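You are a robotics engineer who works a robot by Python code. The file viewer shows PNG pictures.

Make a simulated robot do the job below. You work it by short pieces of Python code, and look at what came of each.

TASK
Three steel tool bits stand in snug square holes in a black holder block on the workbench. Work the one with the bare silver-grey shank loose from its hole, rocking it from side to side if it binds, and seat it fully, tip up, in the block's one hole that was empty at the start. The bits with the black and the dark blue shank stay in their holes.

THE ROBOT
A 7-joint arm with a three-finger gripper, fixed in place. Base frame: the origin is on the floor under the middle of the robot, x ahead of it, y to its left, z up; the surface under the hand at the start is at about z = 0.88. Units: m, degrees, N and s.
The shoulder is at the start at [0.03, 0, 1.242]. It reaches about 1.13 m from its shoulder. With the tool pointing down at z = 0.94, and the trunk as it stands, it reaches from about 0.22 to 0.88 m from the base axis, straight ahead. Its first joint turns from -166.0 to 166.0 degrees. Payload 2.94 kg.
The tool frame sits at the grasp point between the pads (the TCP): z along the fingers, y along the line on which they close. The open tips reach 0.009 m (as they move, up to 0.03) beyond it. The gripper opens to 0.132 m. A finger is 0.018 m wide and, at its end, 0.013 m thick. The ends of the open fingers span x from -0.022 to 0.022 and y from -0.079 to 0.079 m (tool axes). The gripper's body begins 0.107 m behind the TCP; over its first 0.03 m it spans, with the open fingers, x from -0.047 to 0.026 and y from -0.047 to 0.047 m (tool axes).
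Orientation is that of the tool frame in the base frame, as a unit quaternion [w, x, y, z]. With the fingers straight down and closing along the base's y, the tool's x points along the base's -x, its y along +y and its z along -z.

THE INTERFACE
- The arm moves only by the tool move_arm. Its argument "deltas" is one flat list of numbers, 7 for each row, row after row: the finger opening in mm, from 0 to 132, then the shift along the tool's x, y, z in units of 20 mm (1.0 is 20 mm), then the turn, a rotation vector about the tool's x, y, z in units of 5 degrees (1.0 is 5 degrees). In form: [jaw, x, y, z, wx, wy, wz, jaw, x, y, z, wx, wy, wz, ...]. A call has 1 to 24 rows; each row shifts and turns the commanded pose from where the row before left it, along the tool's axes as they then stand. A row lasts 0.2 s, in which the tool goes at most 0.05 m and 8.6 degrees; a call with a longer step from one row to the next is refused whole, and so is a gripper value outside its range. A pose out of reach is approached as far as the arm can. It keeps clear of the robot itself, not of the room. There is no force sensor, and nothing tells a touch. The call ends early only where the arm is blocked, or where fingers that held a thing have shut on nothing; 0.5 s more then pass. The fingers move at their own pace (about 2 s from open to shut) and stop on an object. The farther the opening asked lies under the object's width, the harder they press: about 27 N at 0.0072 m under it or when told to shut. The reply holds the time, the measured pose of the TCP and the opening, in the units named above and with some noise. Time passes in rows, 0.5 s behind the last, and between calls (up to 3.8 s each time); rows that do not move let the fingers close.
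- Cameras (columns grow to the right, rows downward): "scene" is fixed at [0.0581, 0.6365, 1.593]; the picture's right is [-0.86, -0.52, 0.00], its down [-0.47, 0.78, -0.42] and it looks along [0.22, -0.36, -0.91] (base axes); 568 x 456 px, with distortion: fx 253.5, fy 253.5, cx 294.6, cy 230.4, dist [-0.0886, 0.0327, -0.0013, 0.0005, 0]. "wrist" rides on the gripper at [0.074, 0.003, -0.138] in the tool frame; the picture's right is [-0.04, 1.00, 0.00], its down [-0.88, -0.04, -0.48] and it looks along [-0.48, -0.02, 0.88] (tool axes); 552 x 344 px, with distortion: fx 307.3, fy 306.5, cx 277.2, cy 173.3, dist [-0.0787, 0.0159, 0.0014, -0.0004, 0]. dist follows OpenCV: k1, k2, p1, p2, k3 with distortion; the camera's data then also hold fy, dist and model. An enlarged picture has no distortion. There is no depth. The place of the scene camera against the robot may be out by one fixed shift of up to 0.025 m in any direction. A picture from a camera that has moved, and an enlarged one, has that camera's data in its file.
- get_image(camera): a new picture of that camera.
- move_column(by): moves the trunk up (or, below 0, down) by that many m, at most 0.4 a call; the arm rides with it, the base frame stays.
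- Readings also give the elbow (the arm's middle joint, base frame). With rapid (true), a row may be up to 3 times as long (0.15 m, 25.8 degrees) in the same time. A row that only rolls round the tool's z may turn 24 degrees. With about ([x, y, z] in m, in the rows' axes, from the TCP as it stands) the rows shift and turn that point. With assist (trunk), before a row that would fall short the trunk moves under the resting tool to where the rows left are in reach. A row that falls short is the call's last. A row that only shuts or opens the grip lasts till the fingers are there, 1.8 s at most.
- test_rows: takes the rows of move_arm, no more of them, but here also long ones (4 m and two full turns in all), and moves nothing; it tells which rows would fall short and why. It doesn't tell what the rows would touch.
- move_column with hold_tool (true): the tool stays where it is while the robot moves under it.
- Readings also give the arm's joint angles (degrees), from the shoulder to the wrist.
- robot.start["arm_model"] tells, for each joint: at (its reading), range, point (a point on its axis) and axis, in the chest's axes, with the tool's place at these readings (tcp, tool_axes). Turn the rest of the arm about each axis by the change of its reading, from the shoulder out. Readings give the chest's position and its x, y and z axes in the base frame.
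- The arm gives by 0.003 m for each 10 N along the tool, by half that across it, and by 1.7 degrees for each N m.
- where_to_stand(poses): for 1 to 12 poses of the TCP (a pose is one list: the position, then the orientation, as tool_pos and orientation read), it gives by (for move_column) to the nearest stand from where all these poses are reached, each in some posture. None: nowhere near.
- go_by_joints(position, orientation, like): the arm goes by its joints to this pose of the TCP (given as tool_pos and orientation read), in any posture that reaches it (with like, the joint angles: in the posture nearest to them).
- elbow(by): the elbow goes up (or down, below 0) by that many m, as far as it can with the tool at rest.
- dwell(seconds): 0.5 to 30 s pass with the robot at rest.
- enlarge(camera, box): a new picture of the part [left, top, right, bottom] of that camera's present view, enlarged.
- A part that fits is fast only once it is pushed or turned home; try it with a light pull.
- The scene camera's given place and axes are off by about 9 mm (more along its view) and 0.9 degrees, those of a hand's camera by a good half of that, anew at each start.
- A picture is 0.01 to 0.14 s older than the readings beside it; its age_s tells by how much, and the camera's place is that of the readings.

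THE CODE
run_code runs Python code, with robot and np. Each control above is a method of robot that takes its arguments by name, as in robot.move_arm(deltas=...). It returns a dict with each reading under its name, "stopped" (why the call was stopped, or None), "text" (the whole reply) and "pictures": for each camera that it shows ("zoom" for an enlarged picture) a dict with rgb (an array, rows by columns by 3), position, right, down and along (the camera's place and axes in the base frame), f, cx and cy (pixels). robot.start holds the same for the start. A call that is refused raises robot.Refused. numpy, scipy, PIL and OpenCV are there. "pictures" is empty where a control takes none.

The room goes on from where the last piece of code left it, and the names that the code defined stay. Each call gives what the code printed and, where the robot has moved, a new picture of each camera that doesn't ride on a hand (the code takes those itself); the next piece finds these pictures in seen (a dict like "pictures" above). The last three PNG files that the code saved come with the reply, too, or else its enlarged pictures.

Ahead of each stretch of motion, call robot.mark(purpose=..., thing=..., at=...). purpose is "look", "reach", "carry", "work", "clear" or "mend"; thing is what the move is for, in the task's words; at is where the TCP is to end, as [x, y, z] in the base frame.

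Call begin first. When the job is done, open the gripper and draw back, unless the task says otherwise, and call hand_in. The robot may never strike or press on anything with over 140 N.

Request:
begin()

```text
The code runs in /workdir/runs/start0.
clock: 0.0
tool_pos: [0.2759, 0.5617, 1.1795]
orientation: [-0.001, -0.001, 1.0, -0.001]
finger_gap: 0.1323
joint angles: [-66.3, 13.5, 24.1, 80.6, 0.0, 61.6, 66.3]
elbow: [0.1181, 0.204, 1.6095]
trunk travel left (down, up): [-0.306, 0.234]
chest position: [0.0013, 0.0061, 1.2417]
chest axes: [[1.0, 0.0004, -0.0023], [-0.0004, 1.0, -0.005], [0.0023, 0.005, 1.0]]
at 0 s; pictures: scene
```

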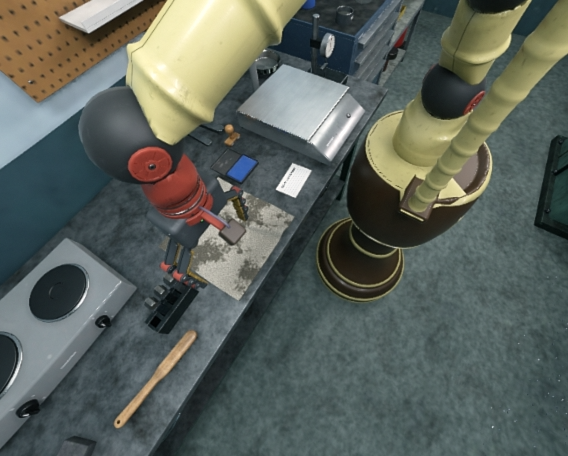

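```python
from PIL import Image
import cv2, json
print({k:v for k,v in robot.start.items() if k!='pictures'})
r=robot.get_image(camera='wrist'); w0=r['pictures']['wrist']
print({k:v for k,v in w0.items() if k!='rgb'})
Image.fromarray(w0['rgb']).resize((1104,688),Image.LANCZOS).save('w0.png')
r=robot.enlarge(camera='scene',box=[125,255,225,345]); z0=r['pictures']['zoom']
print({k:v for k,v in z0.items() if k!='rgb'}, z0['rgb'].shape)
Image.fromarray(z0['rgb']).save('z0.png')
print(r['text'])
```

```text
{'stopped': None, 'text': 'clock: 0.0\ntool_pos: [0.2759, 0.5617, 1.1795]\norientation: [-0.001, -0.001, 1.0, -0.001]\nfinger_gap: 0.1323\njoint angles: [-66.3, 13.5, 24.1, 80.6, 0.0, 61.6, 66.3]\nelbow: [0.1181, 0.204, 1.6095]\ntrunk travel left (down, up): [-0.306, 0.234]\nchest position: [0.0013, 0.0061, 1.2417]\nchest axes: [[1.0, 0.0004, -0.0023], [-0.0004, 1.0, -0.005], [0.0023, 0.005, 1.0]]', 'clock': 0.0, 'tool_pos': [0.2759, 0.5617, 1.1795], 'orientation': [-0.001, -0.001, 1.0, -0.001], 'finger_gap': 0.1323, 'joint angles': [-66.3, 13.5, 24.1, 80.6, 0.0, 61.6, 66.3], 'elbow': [0.1181, 0.204, 1.6095], 'trunk travel left (down, up)': [-0.306, 0.234], 'chest position': [0.0013, 0.0061, 1.2417], 'chest axes': [[1.0, 0.0004, -0.0023], [-0.0004, 1.0, -0.005], [0.0023, 0.005, 1.0]], 'arm_model': {'at': [-66.33, 13.51, 24.15, 80.55, 0.02, 61.55, 66.29], 'range': [[-164.0, 164.0], [-84.0, 118.0], [-26.0, 95.0], [2.0, 147.0], [-164.0, 164.0], [-115.0, 115.0], [-172.0, 172.0]], 'point': [[0.0276, -0.0053, -0.1769], [0.0272, -0.0062, 0.0011], [0.0476, 0.0405, 0.2188], [0.1154, 0.195, 0.3714], [0.1701, 0.3198, 0.3463], [0.2697, 0.547, 0.215], [0.2699, 0.5476, 0.145]], 'axis': [[0.0023, 0.005, -1.0], [-0.9158, 0.4015, -0.0001], [-0.9158, 0.4015, -0.0001], [-0.9158, 0.4015, -0.0001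], [0.3549, 0.8094, -0.4679], [-0.9158, 0.4017, 0.0003], [0.0036, 0.009, -1.0]], 'slides': [False, False, False, False, False, False, False], 'tcp': [0.2707, 0.5494, -0.053], 'tool_axes': [[-1.0, -0.0004, -0.0036], [-0.0004, 1.0, 0.009], [0.0036, 0.009, -1.0]]}}
{'position': array([0.2025, 0.5639, 1.3173]), 'right': array([ 0.0421,  0.9991, -0.0016]), 'down': array([ 0.8785, -0.0362,  0.4764]), 'along': array([ 0.4758, -0.0214, -0.8792]), 'f': 307.3, 'cx': 277.2, 'cy': 173.3, 'fy': 306.5, 'dist': array([-0.0787,  0.0159,  0.0014, -0.0004,  0.    ]), 'model': 'radial', 'age_s': 0.017}
{'position': array([0.0581, 0.6365, 1.593 ]), 'right': array([-0.8557, -0.5175,  0.    ]), 'down': array([-0.4704,  0.7778, -0.4168]), 'along': array([ 0.2157, -0.3567, -0.909 ]), 'f': 1197.4, 'cx': 870.8, 'cy': -117.2, 'age_s': 0.044} (453, 568, 3)
4.72 times; it has an f, cx and cy of its own
at 0 s; pictures: w0.png, z0.png
```

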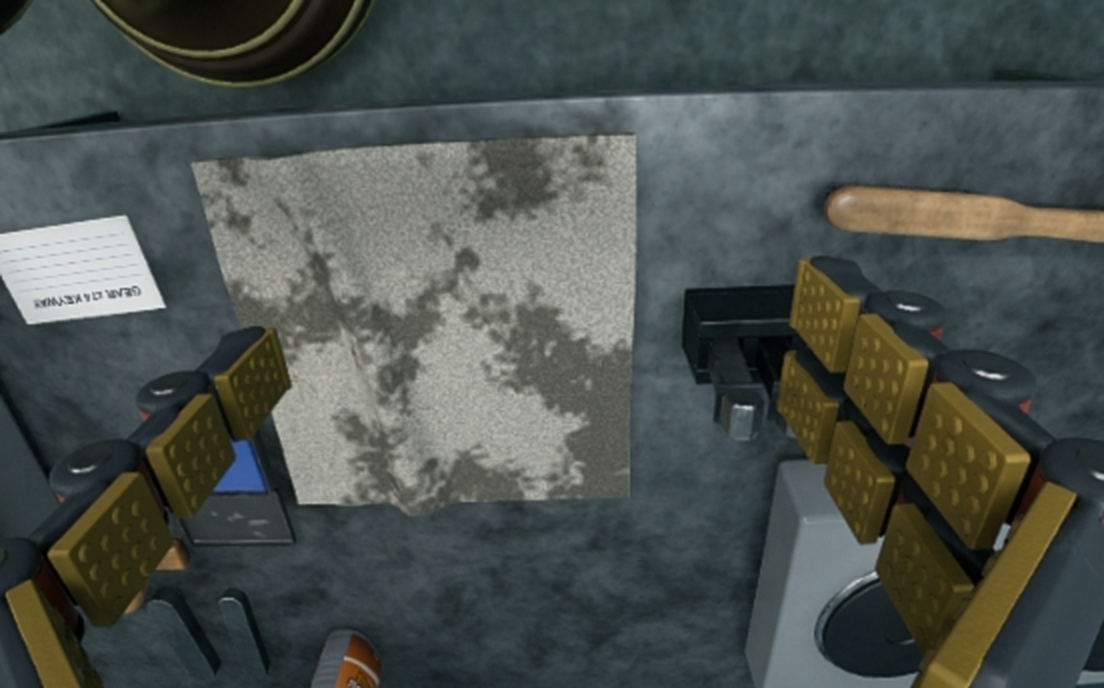

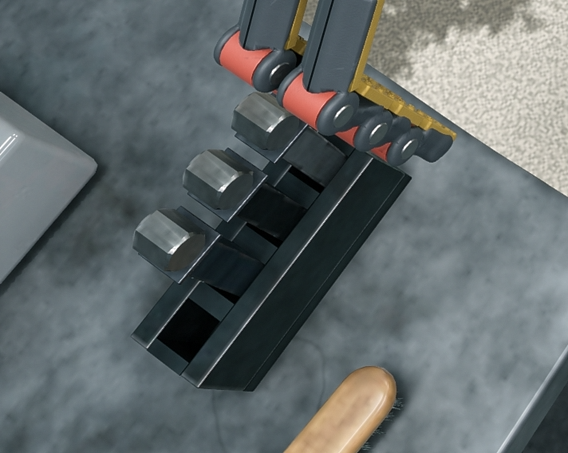

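```python
r=robot.enlarge(camera='scene',box=[138,268,204,338]); z1=r['pictures']['zoom']
print({k:v for k,v in z1.items() if k!='rgb'}, z1['rgb'].shape)
def gam(a,g=0.6): return (255*(a/255.)**g).astype(np.uint8)
def sv(p,name,s=2,g=0.7):
    a=gam(p['rgb'],g); Image.fromarray(a).resize((a.shape[1]*s,a.shape[0]*s),Image.LANCZOS).save(name)
sv(z1,'z1.png')
r=robot.enlarge(camera='wrist',box=[325,130,445,230]); z2=r['pictures']['zoom']
print({k:v for k,v in z2.items() if k!='rgb'}, z2['rgb'].shape)
sv(z2,'z2.png')
```

```text
{'position': array([0.0581, 0.6365, 1.593 ]), 'right': array([-0.8557, -0.5175,  0.    ]), 'down': array([-0.4704,  0.7778, -0.4168]), 'along': array([ 0.2157, -0.3567, -0.909 ]), 'f': 1538.5, 'cx': 1060.0, 'cy': -231.4, 'age_s': 0.044} (453, 568, 3)
{'position': array([0.2025, 0.5639, 1.3173]), 'right': array([ 0.0421,  0.9991, -0.0016]), 'down': array([ 0.8785, -0.0362,  0.4764]), 'along': array([ 0.4758, -0.0214, -0.8792]), 'f': 1035.0, 'cx': -94.9, 'cy': 150.6, 'age_s': 0.017} (347, 552, 3)
at 0 s; pictures: z1.png, z2.png
```

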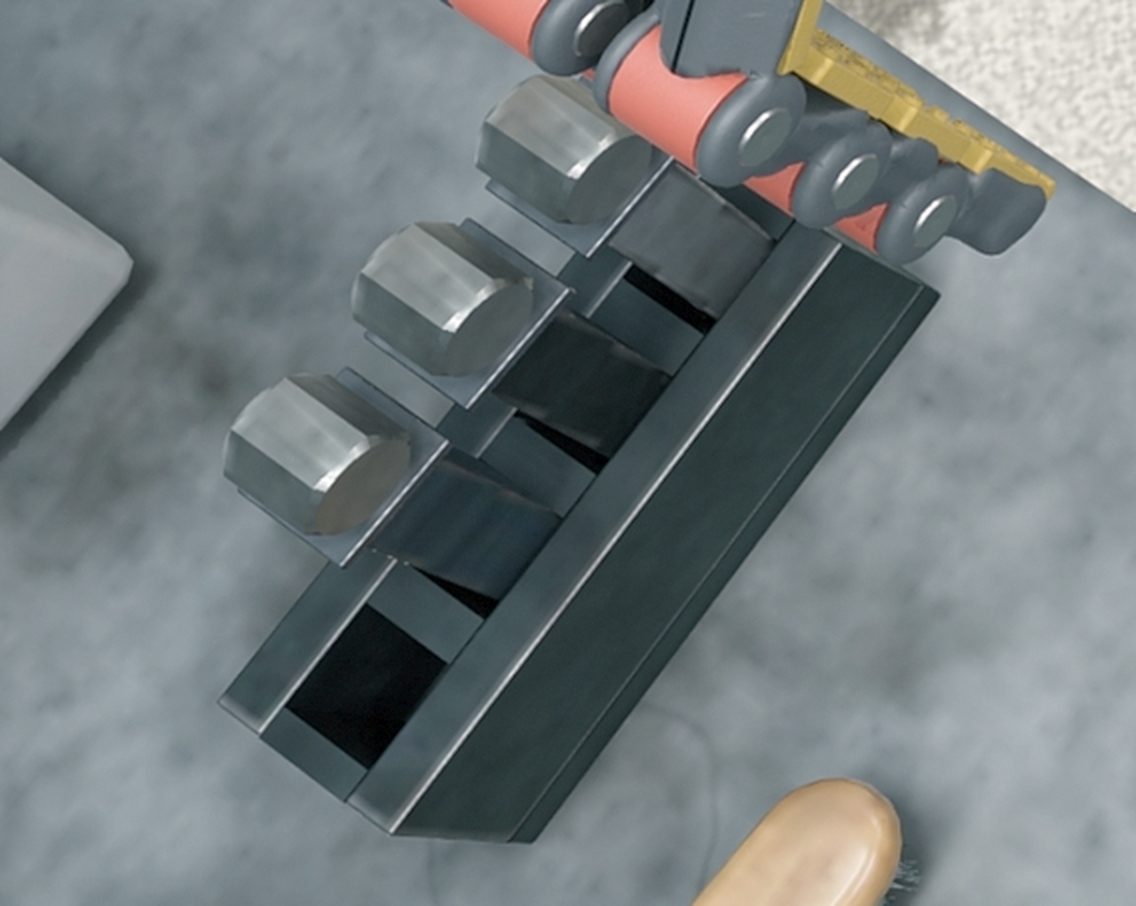

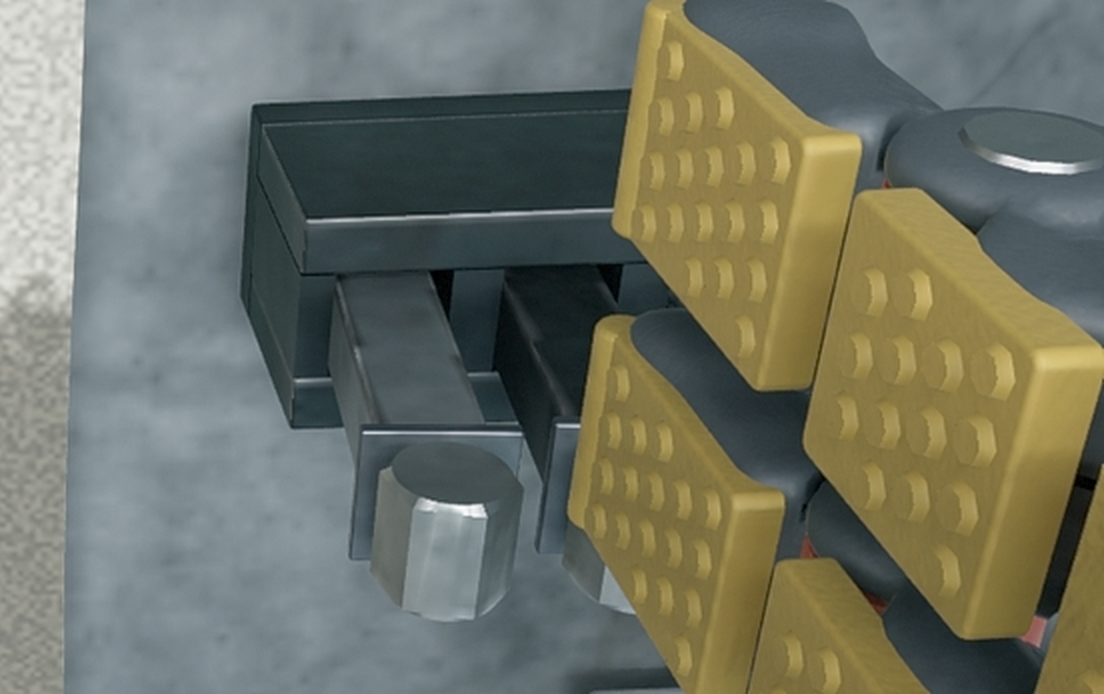

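```python
def ray(p,u,v,s=1):
    u=(u+0.5)/s-0.5; v=(v+0.5)/s-0.5
    if 'dist' in p:
        K=np.array([[p['f'],0,p['cx']],[0,p['fy'],p['cy']],[0,0,1.]])
        x,y=cv2.undistortPoints(np.array([[[u,v]]],float),K,np.array(p['dist']))[0,0]
    else: x=(u-p['cx'])/p['f']; y=(v-p['cy'])/p['f']
    d=x*np.array(p['right'])+y*np.array(p['down'])+np.array(p['along'])
    return np.array(p['position']),d/np.linalg.norm(d)
def tri(*rs):
    A=np.zeros((3,3));b=np.zeros(3)
    for o,d in rs:
        M=np.eye(3)-np.outer(d,d);A+=M;b+=M@o
    X=np.linalg.solve(A,b)
    return X,[np.linalg.norm(np.cross(X-o,d)) for o,d in rs]
def onz(r,z): o,d=r; return o+d*(z-o[2])/d[2]
np.set_printoptions(precision=4,suppress=True)
for n,a,b in [('rail outer',(840,243),(306,219)),('base',(940,293),(253,105)),('fl -x-y',(673,160),(362,430)),('fl -x+y',(588,256),(523,432)),('fl2 -x-y',(570,290),(553,422)),('fl2 +x-y',(468,219),(539,552))]:
    print(n,*tri(ray(z1,*a,2),ray(z2,*b,2)))
for z in (0.92,0.93):
  print(z)
  for n,a in [('top -x+y',(392,833)),('top -x-y',(840,243)),('top +x+y',(218,703)),('in -x+y',(347,802)),('in +x+y',(262,733)),('h1',(288,709)),('h2',(368,603)),('h3',(446,663)),('h4',(367,769))]:
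    print(n,onz(ray(z1,*a,2),z))
print(onz(ray(z1,530,842,2),0.88),onz(ray(z1,940,293,2),0.88))
```

```text
rail outer [0.3785 0.6584 0.9341] [np.float64(0.014770289729573432), np.float64(0.01477028972957345)]
base [0.3836 0.6596 0.8627] [np.float64(0.014826541968859035), np.float64(0.014826541968858999)]
fl -x-y [0.384  0.6569 1.0055] [np.float64(0.01571366329494044), np.float64(0.01571366329494038)]
fl -x+y [0.3785 0.6794 1.0173] [np.float64(0.014922584425890516), np.float64(0.014922584425890593)]
fl2 -x-y [0.3808 0.6867 1.0105] [np.float64(0.015081787102692435), np.float64(0.015081787102692359)]
fl2 +x-y [0.3986 0.6839 1.0239] [np.float64(0.01518855194693533), np.float64(0.015188551946935002)]
0.92
top -x+y [0.3674 0.7987 0.92  ]
top -x-y [0.3689 0.6613 0.92  ]
top +x+y [0.4155 0.7991 0.92  ]
in -x+y [0.3793 0.7992 0.92  ]
in +x+y [0.4036 0.7986 0.92  ]
h1 [0.4024 0.7926 0.92  ]
h2 [0.4033 0.769  0.92  ]
h3 [0.381  0.7693 0.92  ]
h4 [0.3803 0.7926 0.92  ]
0.93
top -x+y [0.3628 0.7963 0.93  ]
top -x-y [0.3643 0.6609 0.93  ]
top +x+y [0.4102 0.7967 0.93  ]
in -x+y [0.3746 0.7968 0.93  ]
in +x+y [0.3985 0.7962 0.93  ]
h1 [0.3973 0.7902 0.93  ]
h2 [0.3981 0.767  0.93  ]
h3 [0.3762 0.7673 0.93  ]
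h4 [0.3756 0.7902 0.93  ]
[0.3593 0.7944 0.88  ] [0.3602 0.6596 0.88  ]
at 0 s; pictures: none, as the robot has not moved
```

```python
b=onz(ray(z2,253,105,2),0.883);print('base corner',b, onz(ray(z2,241,298,2),0.88))
for z in (0.92,0.93,0.94): print(z,[onz(ray(z2,*a,2),z) for a in [(306,219),(301,275),(294,379),(290,428),(612,209)]])
for z in (0.98,0.99,1.0): print(z,[onz(ray(z2,*a,2),z) for a in [(362,430),(523,432),(351,558),(553,422),(539,552)]])
for z in (0.98,0.99,1.0): print(z,[onz(ray(z1,*a,2),z) for a in [(673,160),(588,256),(487,187),(570,290),(468,407),(363,335),(468,219),(448,443),(342,565),(238,488),(346,368)]])
r=robot.enlarge(camera='wrist',box=[60,140,180,260]); sv(r['pictures']['zoom'],'z3.png')
r=robot.enlarge(camera='scene',box=[130,180,260,320]); sv(r['pictures']['zoom'],'z4.png')
```

```text
base corner [0.391  0.6557 0.883 ] [0.4424 0.6565 0.88  ]
0.92 [array([0.4018, 0.6608, 0.92  ]), array([0.4153, 0.6607, 0.92  ]), array([0.4415, 0.661 , 0.92  ]), array([0.4544, 0.6609, 0.92  ]), array([0.4021, 0.7257, 0.92  ])]
0.93 [array([0.3968, 0.6583, 0.93  ]), array([0.41  , 0.6582, 0.93  ]), array([0.4355, 0.6585, 0.93  ]), array([0.448 , 0.6585, 0.93  ]), array([0.3971, 0.7216, 0.93  ])]
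0.94 [array([0.3918, 0.6559, 0.94  ]), array([0.4046, 0.6558, 0.94  ]), array([0.4295, 0.6561, 0.94  ]), array([0.4417, 0.6561, 0.94  ]), array([0.3921, 0.7175, 0.94  ])]
0.98 [array([0.4173, 0.6601, 0.98  ]), array([0.4191, 0.691 , 0.98  ]), array([0.4473, 0.6604, 0.98  ]), array([0.417 , 0.6964, 0.98  ]), array([0.4474, 0.6975, 0.98  ])]
0.99 [array([0.411 , 0.6572, 0.99  ]), array([0.4126, 0.6872, 0.99  ]), array([0.44  , 0.6576, 0.99  ]), array([0.4107, 0.6925, 0.99  ]), array([0.4401, 0.6936, 0.99  ])]
1.0 [array([0.4046, 0.6544, 1.    ]), array([0.4062, 0.6834, 1.    ]), array([0.4328, 0.6547, 1.    ]), array([0.4043, 0.6886, 1.    ]), array([0.4328, 0.6896, 1.    ])]
0.98 [array([0.3809, 0.6637, 0.98  ]), array([0.3822, 0.6868, 0.98  ]), array([0.409, 0.687, 0.98 ]), array([0.3806, 0.6936, 0.98  ]), array([0.3819, 0.7207, 0.98  ]), array([0.4092, 0.7211, 0.98  ]), array([0.4077, 0.6937, 0.98  ]), array([0.3804, 0.7277, 0.98  ]), array([0.3817, 0.7547, 0.98  ]), array([0.4089, 0.7547, 0.98  ]), array([0.4075, 0.7275, 0.98  ])]
0.99 [array([0.3757, 0.6632, 0.99  ]), array([0.3769, 0.686 , 0.99  ]), array([0.4033, 0.6862, 0.99  ]), array([0.3754, 0.6927, 0.99  ]), array([0.3766, 0.7193, 0.99  ]), array([0.4035, 0.7198, 0.99  ]), array([0.402 , 0.6928, 0.99  ]), array([0.3751, 0.7262, 0.99  ]), array([0.3764, 0.7528, 0.99  ]), array([0.4032, 0.7528, 0.99  ]), array([0.4018, 0.726 , 0.99  ])]
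1.0 [array([0.3704, 0.6628, 1.    ]), array([0.3716, 0.6852, 1.    ]), array([0.3976, 0.6854, 1.    ]), array([0.3701, 0.6918, 1.    ]), array([0.3713, 0.7179, 1.    ]), array([0.3978, 0.7184, 1.    ]), array([0.3963, 0.6918, 1.    ]), array([0.3699, 0.7247, 1.    ]), array([0.3711, 0.7508, 1.    ]), array([0.3975, 0.7509, 1.    ]), array([0.3961, 0.7245, 1.    ])]
at 0 s; pictures: z3.png, z4.png
```

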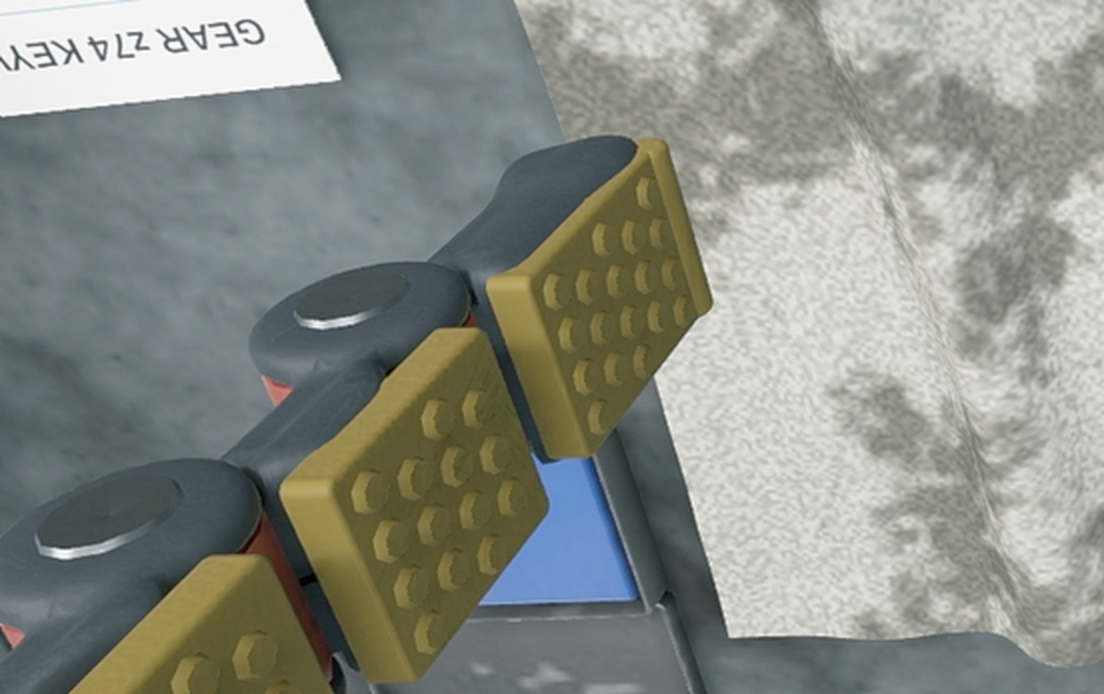

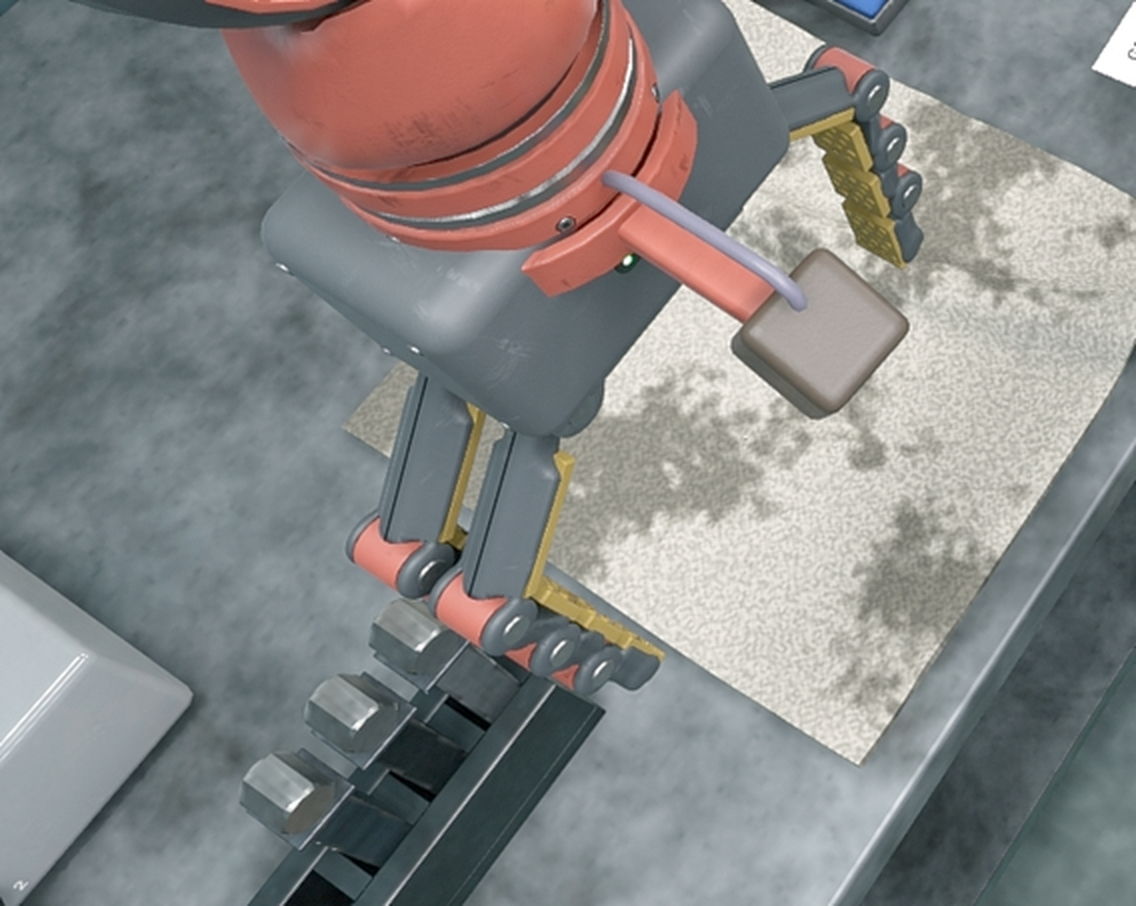

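```python
from scipy.spatial.transform import Rotation as Rot, Slerp
def q2R(q): return Rot.from_quat([q[1],q[2],q[3],q[0]])
def R2q(R): q=R.as_quat(); return [q[3],q[0],q[1],q[2]]
cmd={'p':np.array(robot.start['tool_pos']),'R':q2R(robot.start['orientation']),'j':132.}
Rdown=q2R([0,0,1,0])
def yawR(a): return Rot.from_euler('z',a,degrees=True)*Rdown
def rows_for(poses):
    p,R=cmd['p'],cmd['R'];out=[]
    for (p2,R2,j) in poses:
        d=R.inv().apply(np.array(p2)-p)/0.02; w=(R.inv()*R2).as_rotvec(degrees=True)/5
        out+= [float(j)]+[float(x) for x in d]+[float(x) for x in w]; p,R=np.array(p2),R2
    return out
def line(p2,R2,j2,n,start=None,smooth=True):
    p,R,j=start if start else (cmd['p'],cmd['R'],cmd['j'])
    rv=(R2*R.inv()).as_rotvec();out=[]
    for i in range(1,n+1):
        t=i/n; s=(3*t*t-2*t**3) if smooth else t
        out.append((p+(np.array(p2)-p)*s,Rot.from_rotvec(rv*s)*R,j2))
    return out
log=[]
def go(poses,**k):
    r=robot.move_arm(deltas=rows_for(poses),**k)
    cmd['p'],cmd['R'],cmd['j']=np.array(poses[-1][0]),poses[-1][1],poses[-1][2]
    e=np.array(r['tool_pos'])-cmd['p']; er=(q2R(r['orientation'])*cmd['R'].inv()).as_rotvec(degrees=True)
    print('t',r['clock'],'stopped',r['stopped'],'pos',r['tool_pos'],'gap',r['finger_gap'],'err mm',e*1000,'err deg',er)
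    log.append(r); return r
P=line([0.418,0.669,1.125],yawR(-90),60,17)
print(robot.test_rows(deltas=rows_for(P))['text'])
print(robot.where_to_stand(poses=[[0.418,y,z]+R2q(yawR(-90)) for y in (0.669,0.775) for z in (1.0,1.16)])['text'])
```

```text
every row is in reach
by: None
at 0 s; pictures: scene
```

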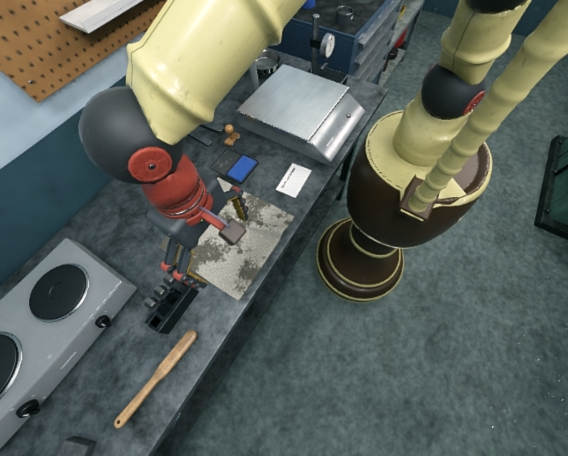

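```python
for y in (0.669,0.775):
  for z in (1.0,1.05,1.10,1.16):
    print(y,z,robot.where_to_stand(poses=[[0.418,y,z]+R2q(yawR(-90))])['text'],'|',robot.test_rows(deltas=rows_for([([0.418,0.669,1.125],yawR(-90),60),([0.418,y,z],yawR(-90),60)]))['text'])
```

```text
0.669 1.0 by: 0.0 | every row is in reach
0.669 1.05 by: 0.0 | every row is in reach
0.669 1.1 by: 0.1 | every row is in reach
0.669 1.16 by: 0.1 | every row is in reach
0.775 1.0 by: None | every row is in reach
0.775 1.05 by: None | would fall short: row 2 (row 2: the arm is stretched; short by 0.004 m and 0.0 degrees; the last pose is in reach with the trunk moved by 0.05 m; with assist the robot looks for a place from which the rows are in reach)
0.775 1.1 by: None | would fall short: row 2 (row 2: the arm is stretched; short by 0.01 m and 0.0 degrees; the last pose is in reach with the trunk moved by 0.05 m; with assist the robot looks for a place from which the rows are in reach)
0.775 1.16 by: None | would fall short: row 2 (row 2: the arm is stretched; short by 0.022 m and 0.0 degrees; the last pose is in reach with the trunk moved by 0.15 m; with assist the robot looks for a place from which the rows are in reach)
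at 0 s; pictures: scene
```

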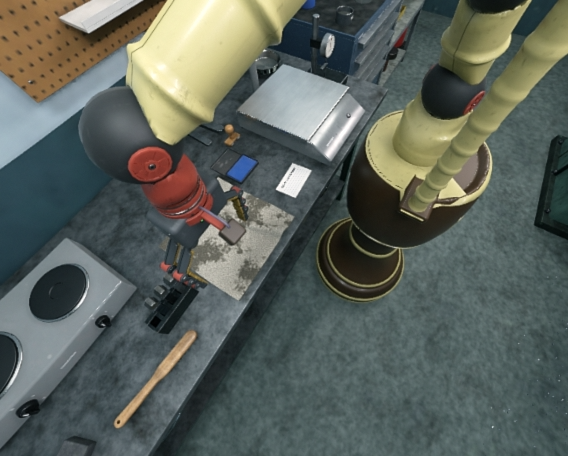

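```python
def RR(lean,yaw=0): return Rot.from_euler('z',yaw,degrees=True)*Rot.from_euler('x',lean,degrees=True)*yawR(-90)
print(RR(12).as_matrix())
ok=True
for y,z in ((0.78,1.02),(0.78,1.12),(0.80,1.12)):
    t=robot.test_rows(deltas=rows_for([([0.418,0.669,1.125],RR(12),60),([0.418,y,z],RR(12),60)]))['text'];print(y,z,t)
# extra start pictures for calibration
S0={}
for n,b in dict(full=[0,0,552,344],fr=[370,110,530,290],fl=[20,150,180,320],clothR=[270,50,370,120],clothB=[270,210,370,280]).items():
    S0[n]=robot.enlarge(camera='wrist',box=b)['pictures']['zoom']
tgt=[0.418,0.655,1.115]
P=line(tgt,RR(12),50,17)
print(robot.test_rows(deltas=rows_for(P))['text'])
robot.mark(purpose='reach',thing='tool bit with the silver-grey shank',at=tgt)
r=go(P);print(r['text'])
w1=robot.get_image(camera='wrist')['pictures']['wrist'];sv(w1,'w1.png')
```

```text
[[-0.      1.      0.    ]
 [ 0.9781  0.      0.2079]
 [ 0.2079  0.     -0.9781]]
0.78 1.02 every row is in reach
0.78 1.12 every row is in reach
0.8 1.12 every row is in reach
every row is in reach
t 4.5 stopped None pos [0.4181, 0.6554, 1.1171] gap 0.0505 err mm [0.1 0.4 2.1] err deg [ 0.3403 -0.0169  0.1612]
clock: 4.5
tool_pos: [0.4181, 0.6554, 1.1171]
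orientation: [-0.076, 0.702, 0.704, 0.076]
finger_gap: 0.0505
joint angles: [-57.0, 30.7, 21.4, 65.4, 8.4, 52.0, 142.3]
elbow: [0.2022, 0.2666, 1.539]
joints allow a turn about the tool's z of: [30.0, -310.0]
trunk travel left (down, up): [-0.306, 0.234]
chest position: [0.0048, 0.0074, 1.2413]
chest axes: [[1.0, 0.0, -0.0035], [0.0, 1.0, -0.0056], [0.0035, 0.0056, 1.0]]
at 4 s; pictures: scene, w1.png
```

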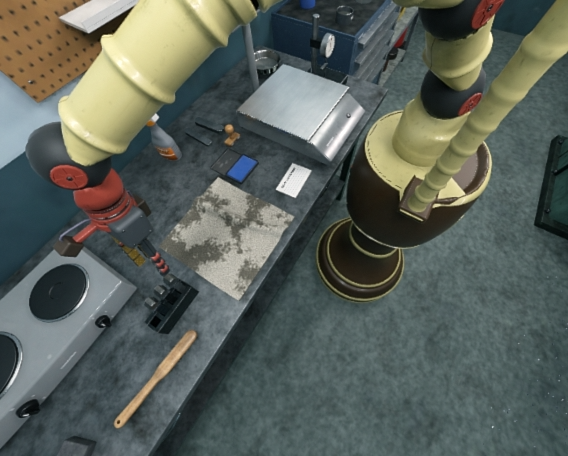

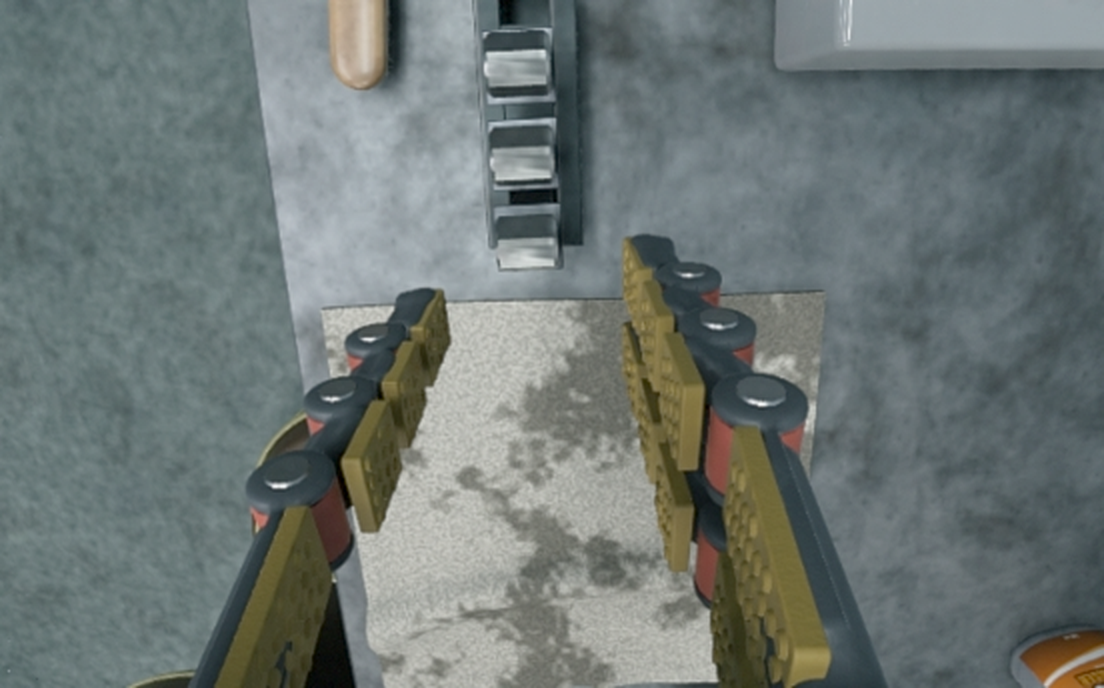

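```python
def zoom(cam,box): return robot.enlarge(camera=cam,box=box)['pictures']['zoom']
S1={}
S1['a']=zoom('wrist',[215,80,315,142]);S1['b']=zoom('wrist',[210,0,310,62]);S1['f']=zoom('wrist',[170,100,370,230]);S1['full']=zoom('wrist',[0,0,552,344])
S1['s']=zoom('scene',[138,268,204,338]);S1['s2']=zoom('scene',[110,220,200,310])
sv(S1['a'],'a.png');sv(S1['b'],'b.png');sv(S1['f'],'c.png')
print({k:v for k,v in S1['a'].items() if k!='rgb'})
```

```text
{'position': array([0.4209, 0.6952, 1.267 ]), 'right': array([ 0.9992, -0.04  , -0.0069]), 'down': array([-0.0365, -0.9595,  0.2792]), 'along': array([-0.0178, -0.2787, -0.9602]), 'f': 1678.5, 'cx': 343.6, 'cy': 517.6, 'age_s': 0.019}
at 4 s; pictures: a.png, b.png, c.png
```

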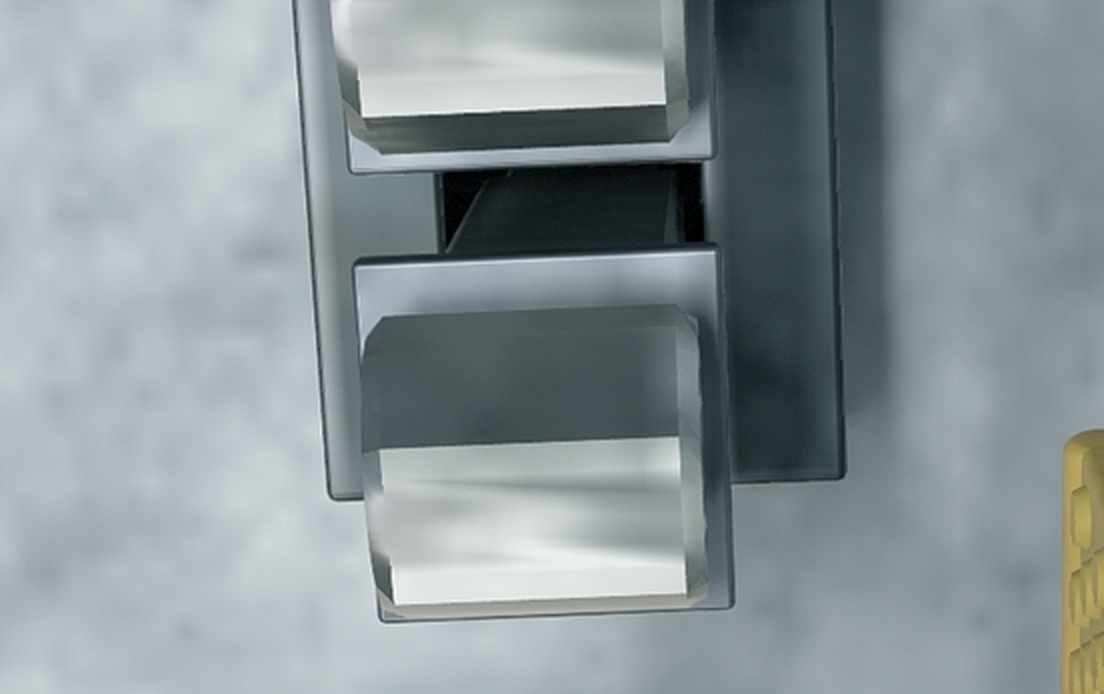

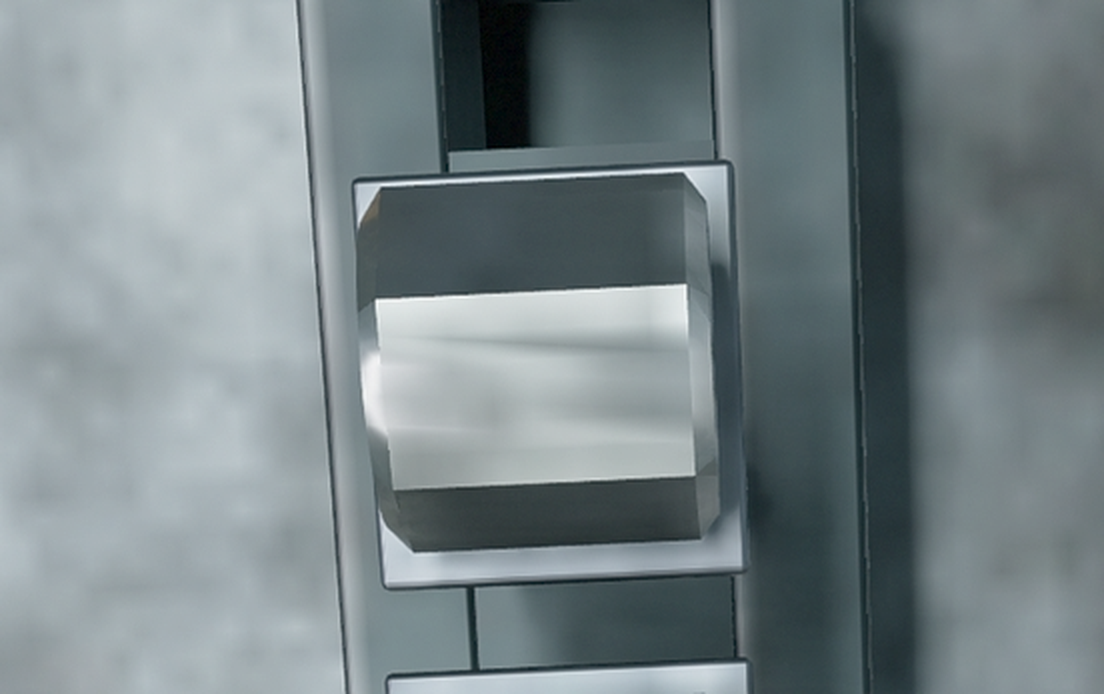

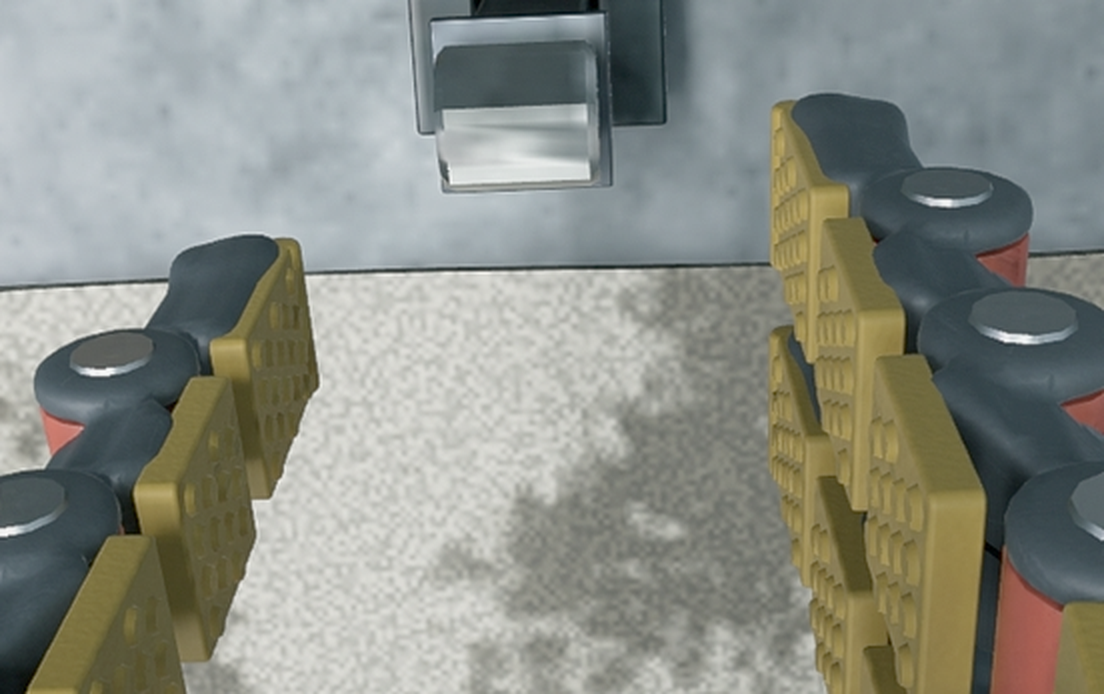

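```python
sv(S1['s'],'d.png');sv(S1['s2'],'e.png');sv(S0['fr'],'f.png')
```

```text
at 4 s; pictures: d.png, e.png, f.png
```

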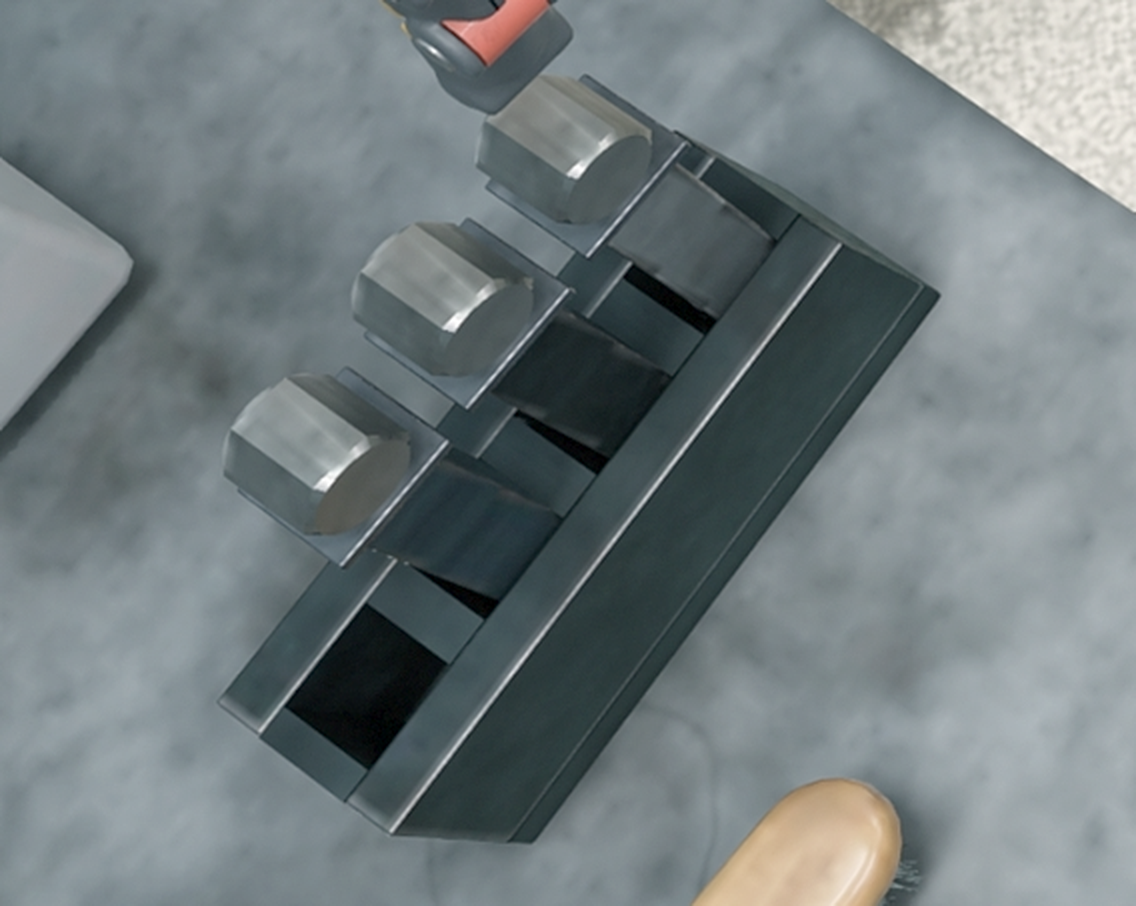

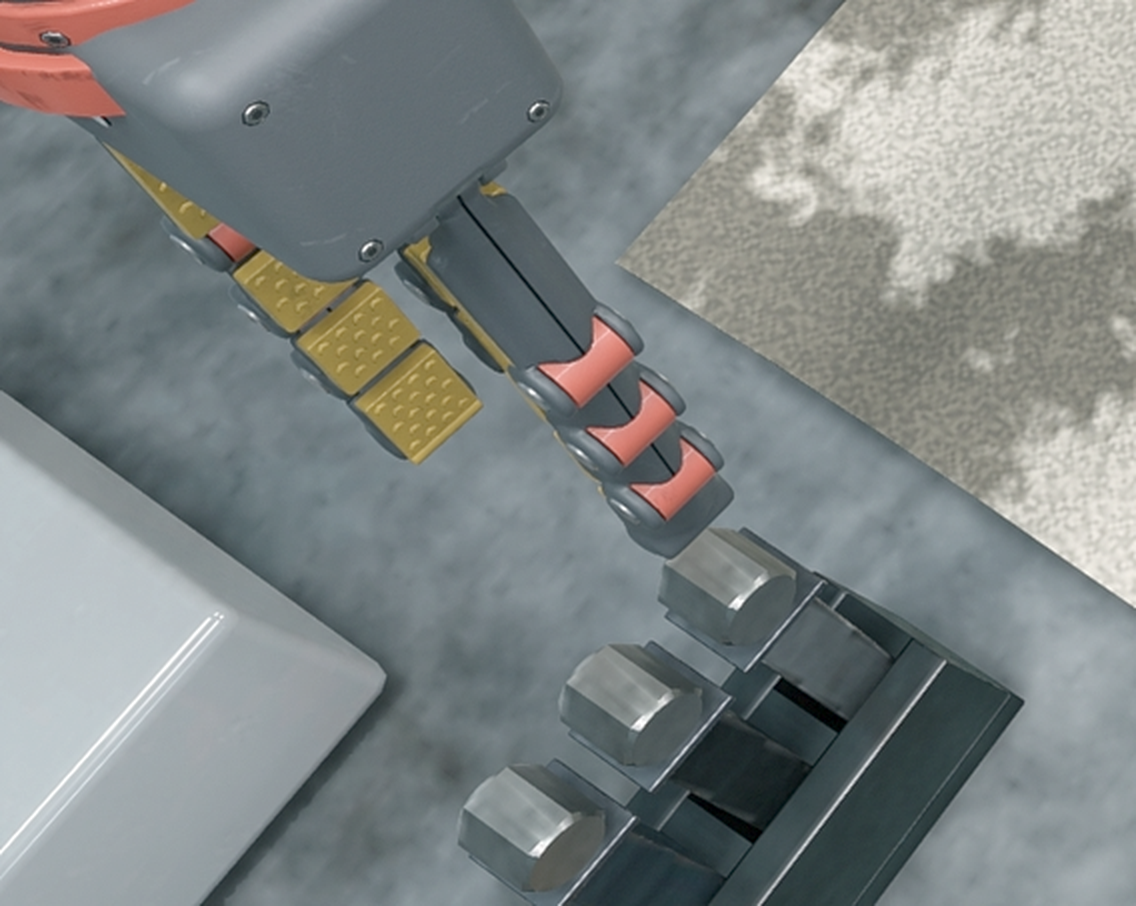

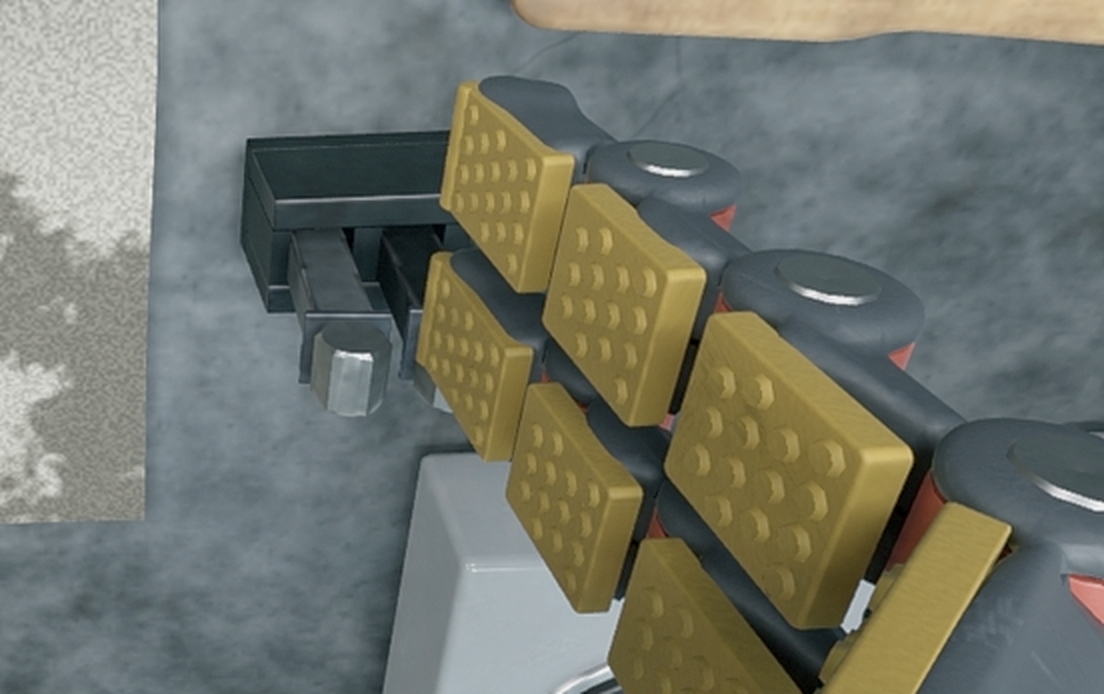

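```python
sv(S0['fl'],'a.png')
S1['sc']=zoom('scene',[150,165,310,310])
def proj(p,X,s=1):
    X=np.atleast_2d(X)-p['position'];z=X@p['along']
    u=p['f']*(X@p['right'])/z+p['cx'];v=p['f']*(X@p['down'])/z+p['cy']
    return (np.stack([u,v],-1)+0.5)*s-0.5
def ortho(p,z,x0,x1,y0,y1,res=0.0007):
    xs=np.arange(x0,x1,res);ys=np.arange(y0,y1,res);X,Y=np.meshgrid(xs,ys)
    uv=proj(p,np.stack([X.ravel(),Y.ravel(),np.full(X.size,z)],-1)).reshape(X.shape+(2,)).astype(np.float32)
    return cv2.remap(p['rgb'],uv[...,0],uv[...,1],cv2.INTER_CUBIC)
O=[ortho(p,0.88,0.26,0.60,0.30,0.70) for p in (S0['full'],S1['full'],S1['sc'])]
Image.fromarray(np.hstack(O)).save('b.png')
sv(S1['sc'],'c.png')
```

```text
at 4 s; pictures: a.png, b.png, c.png
```

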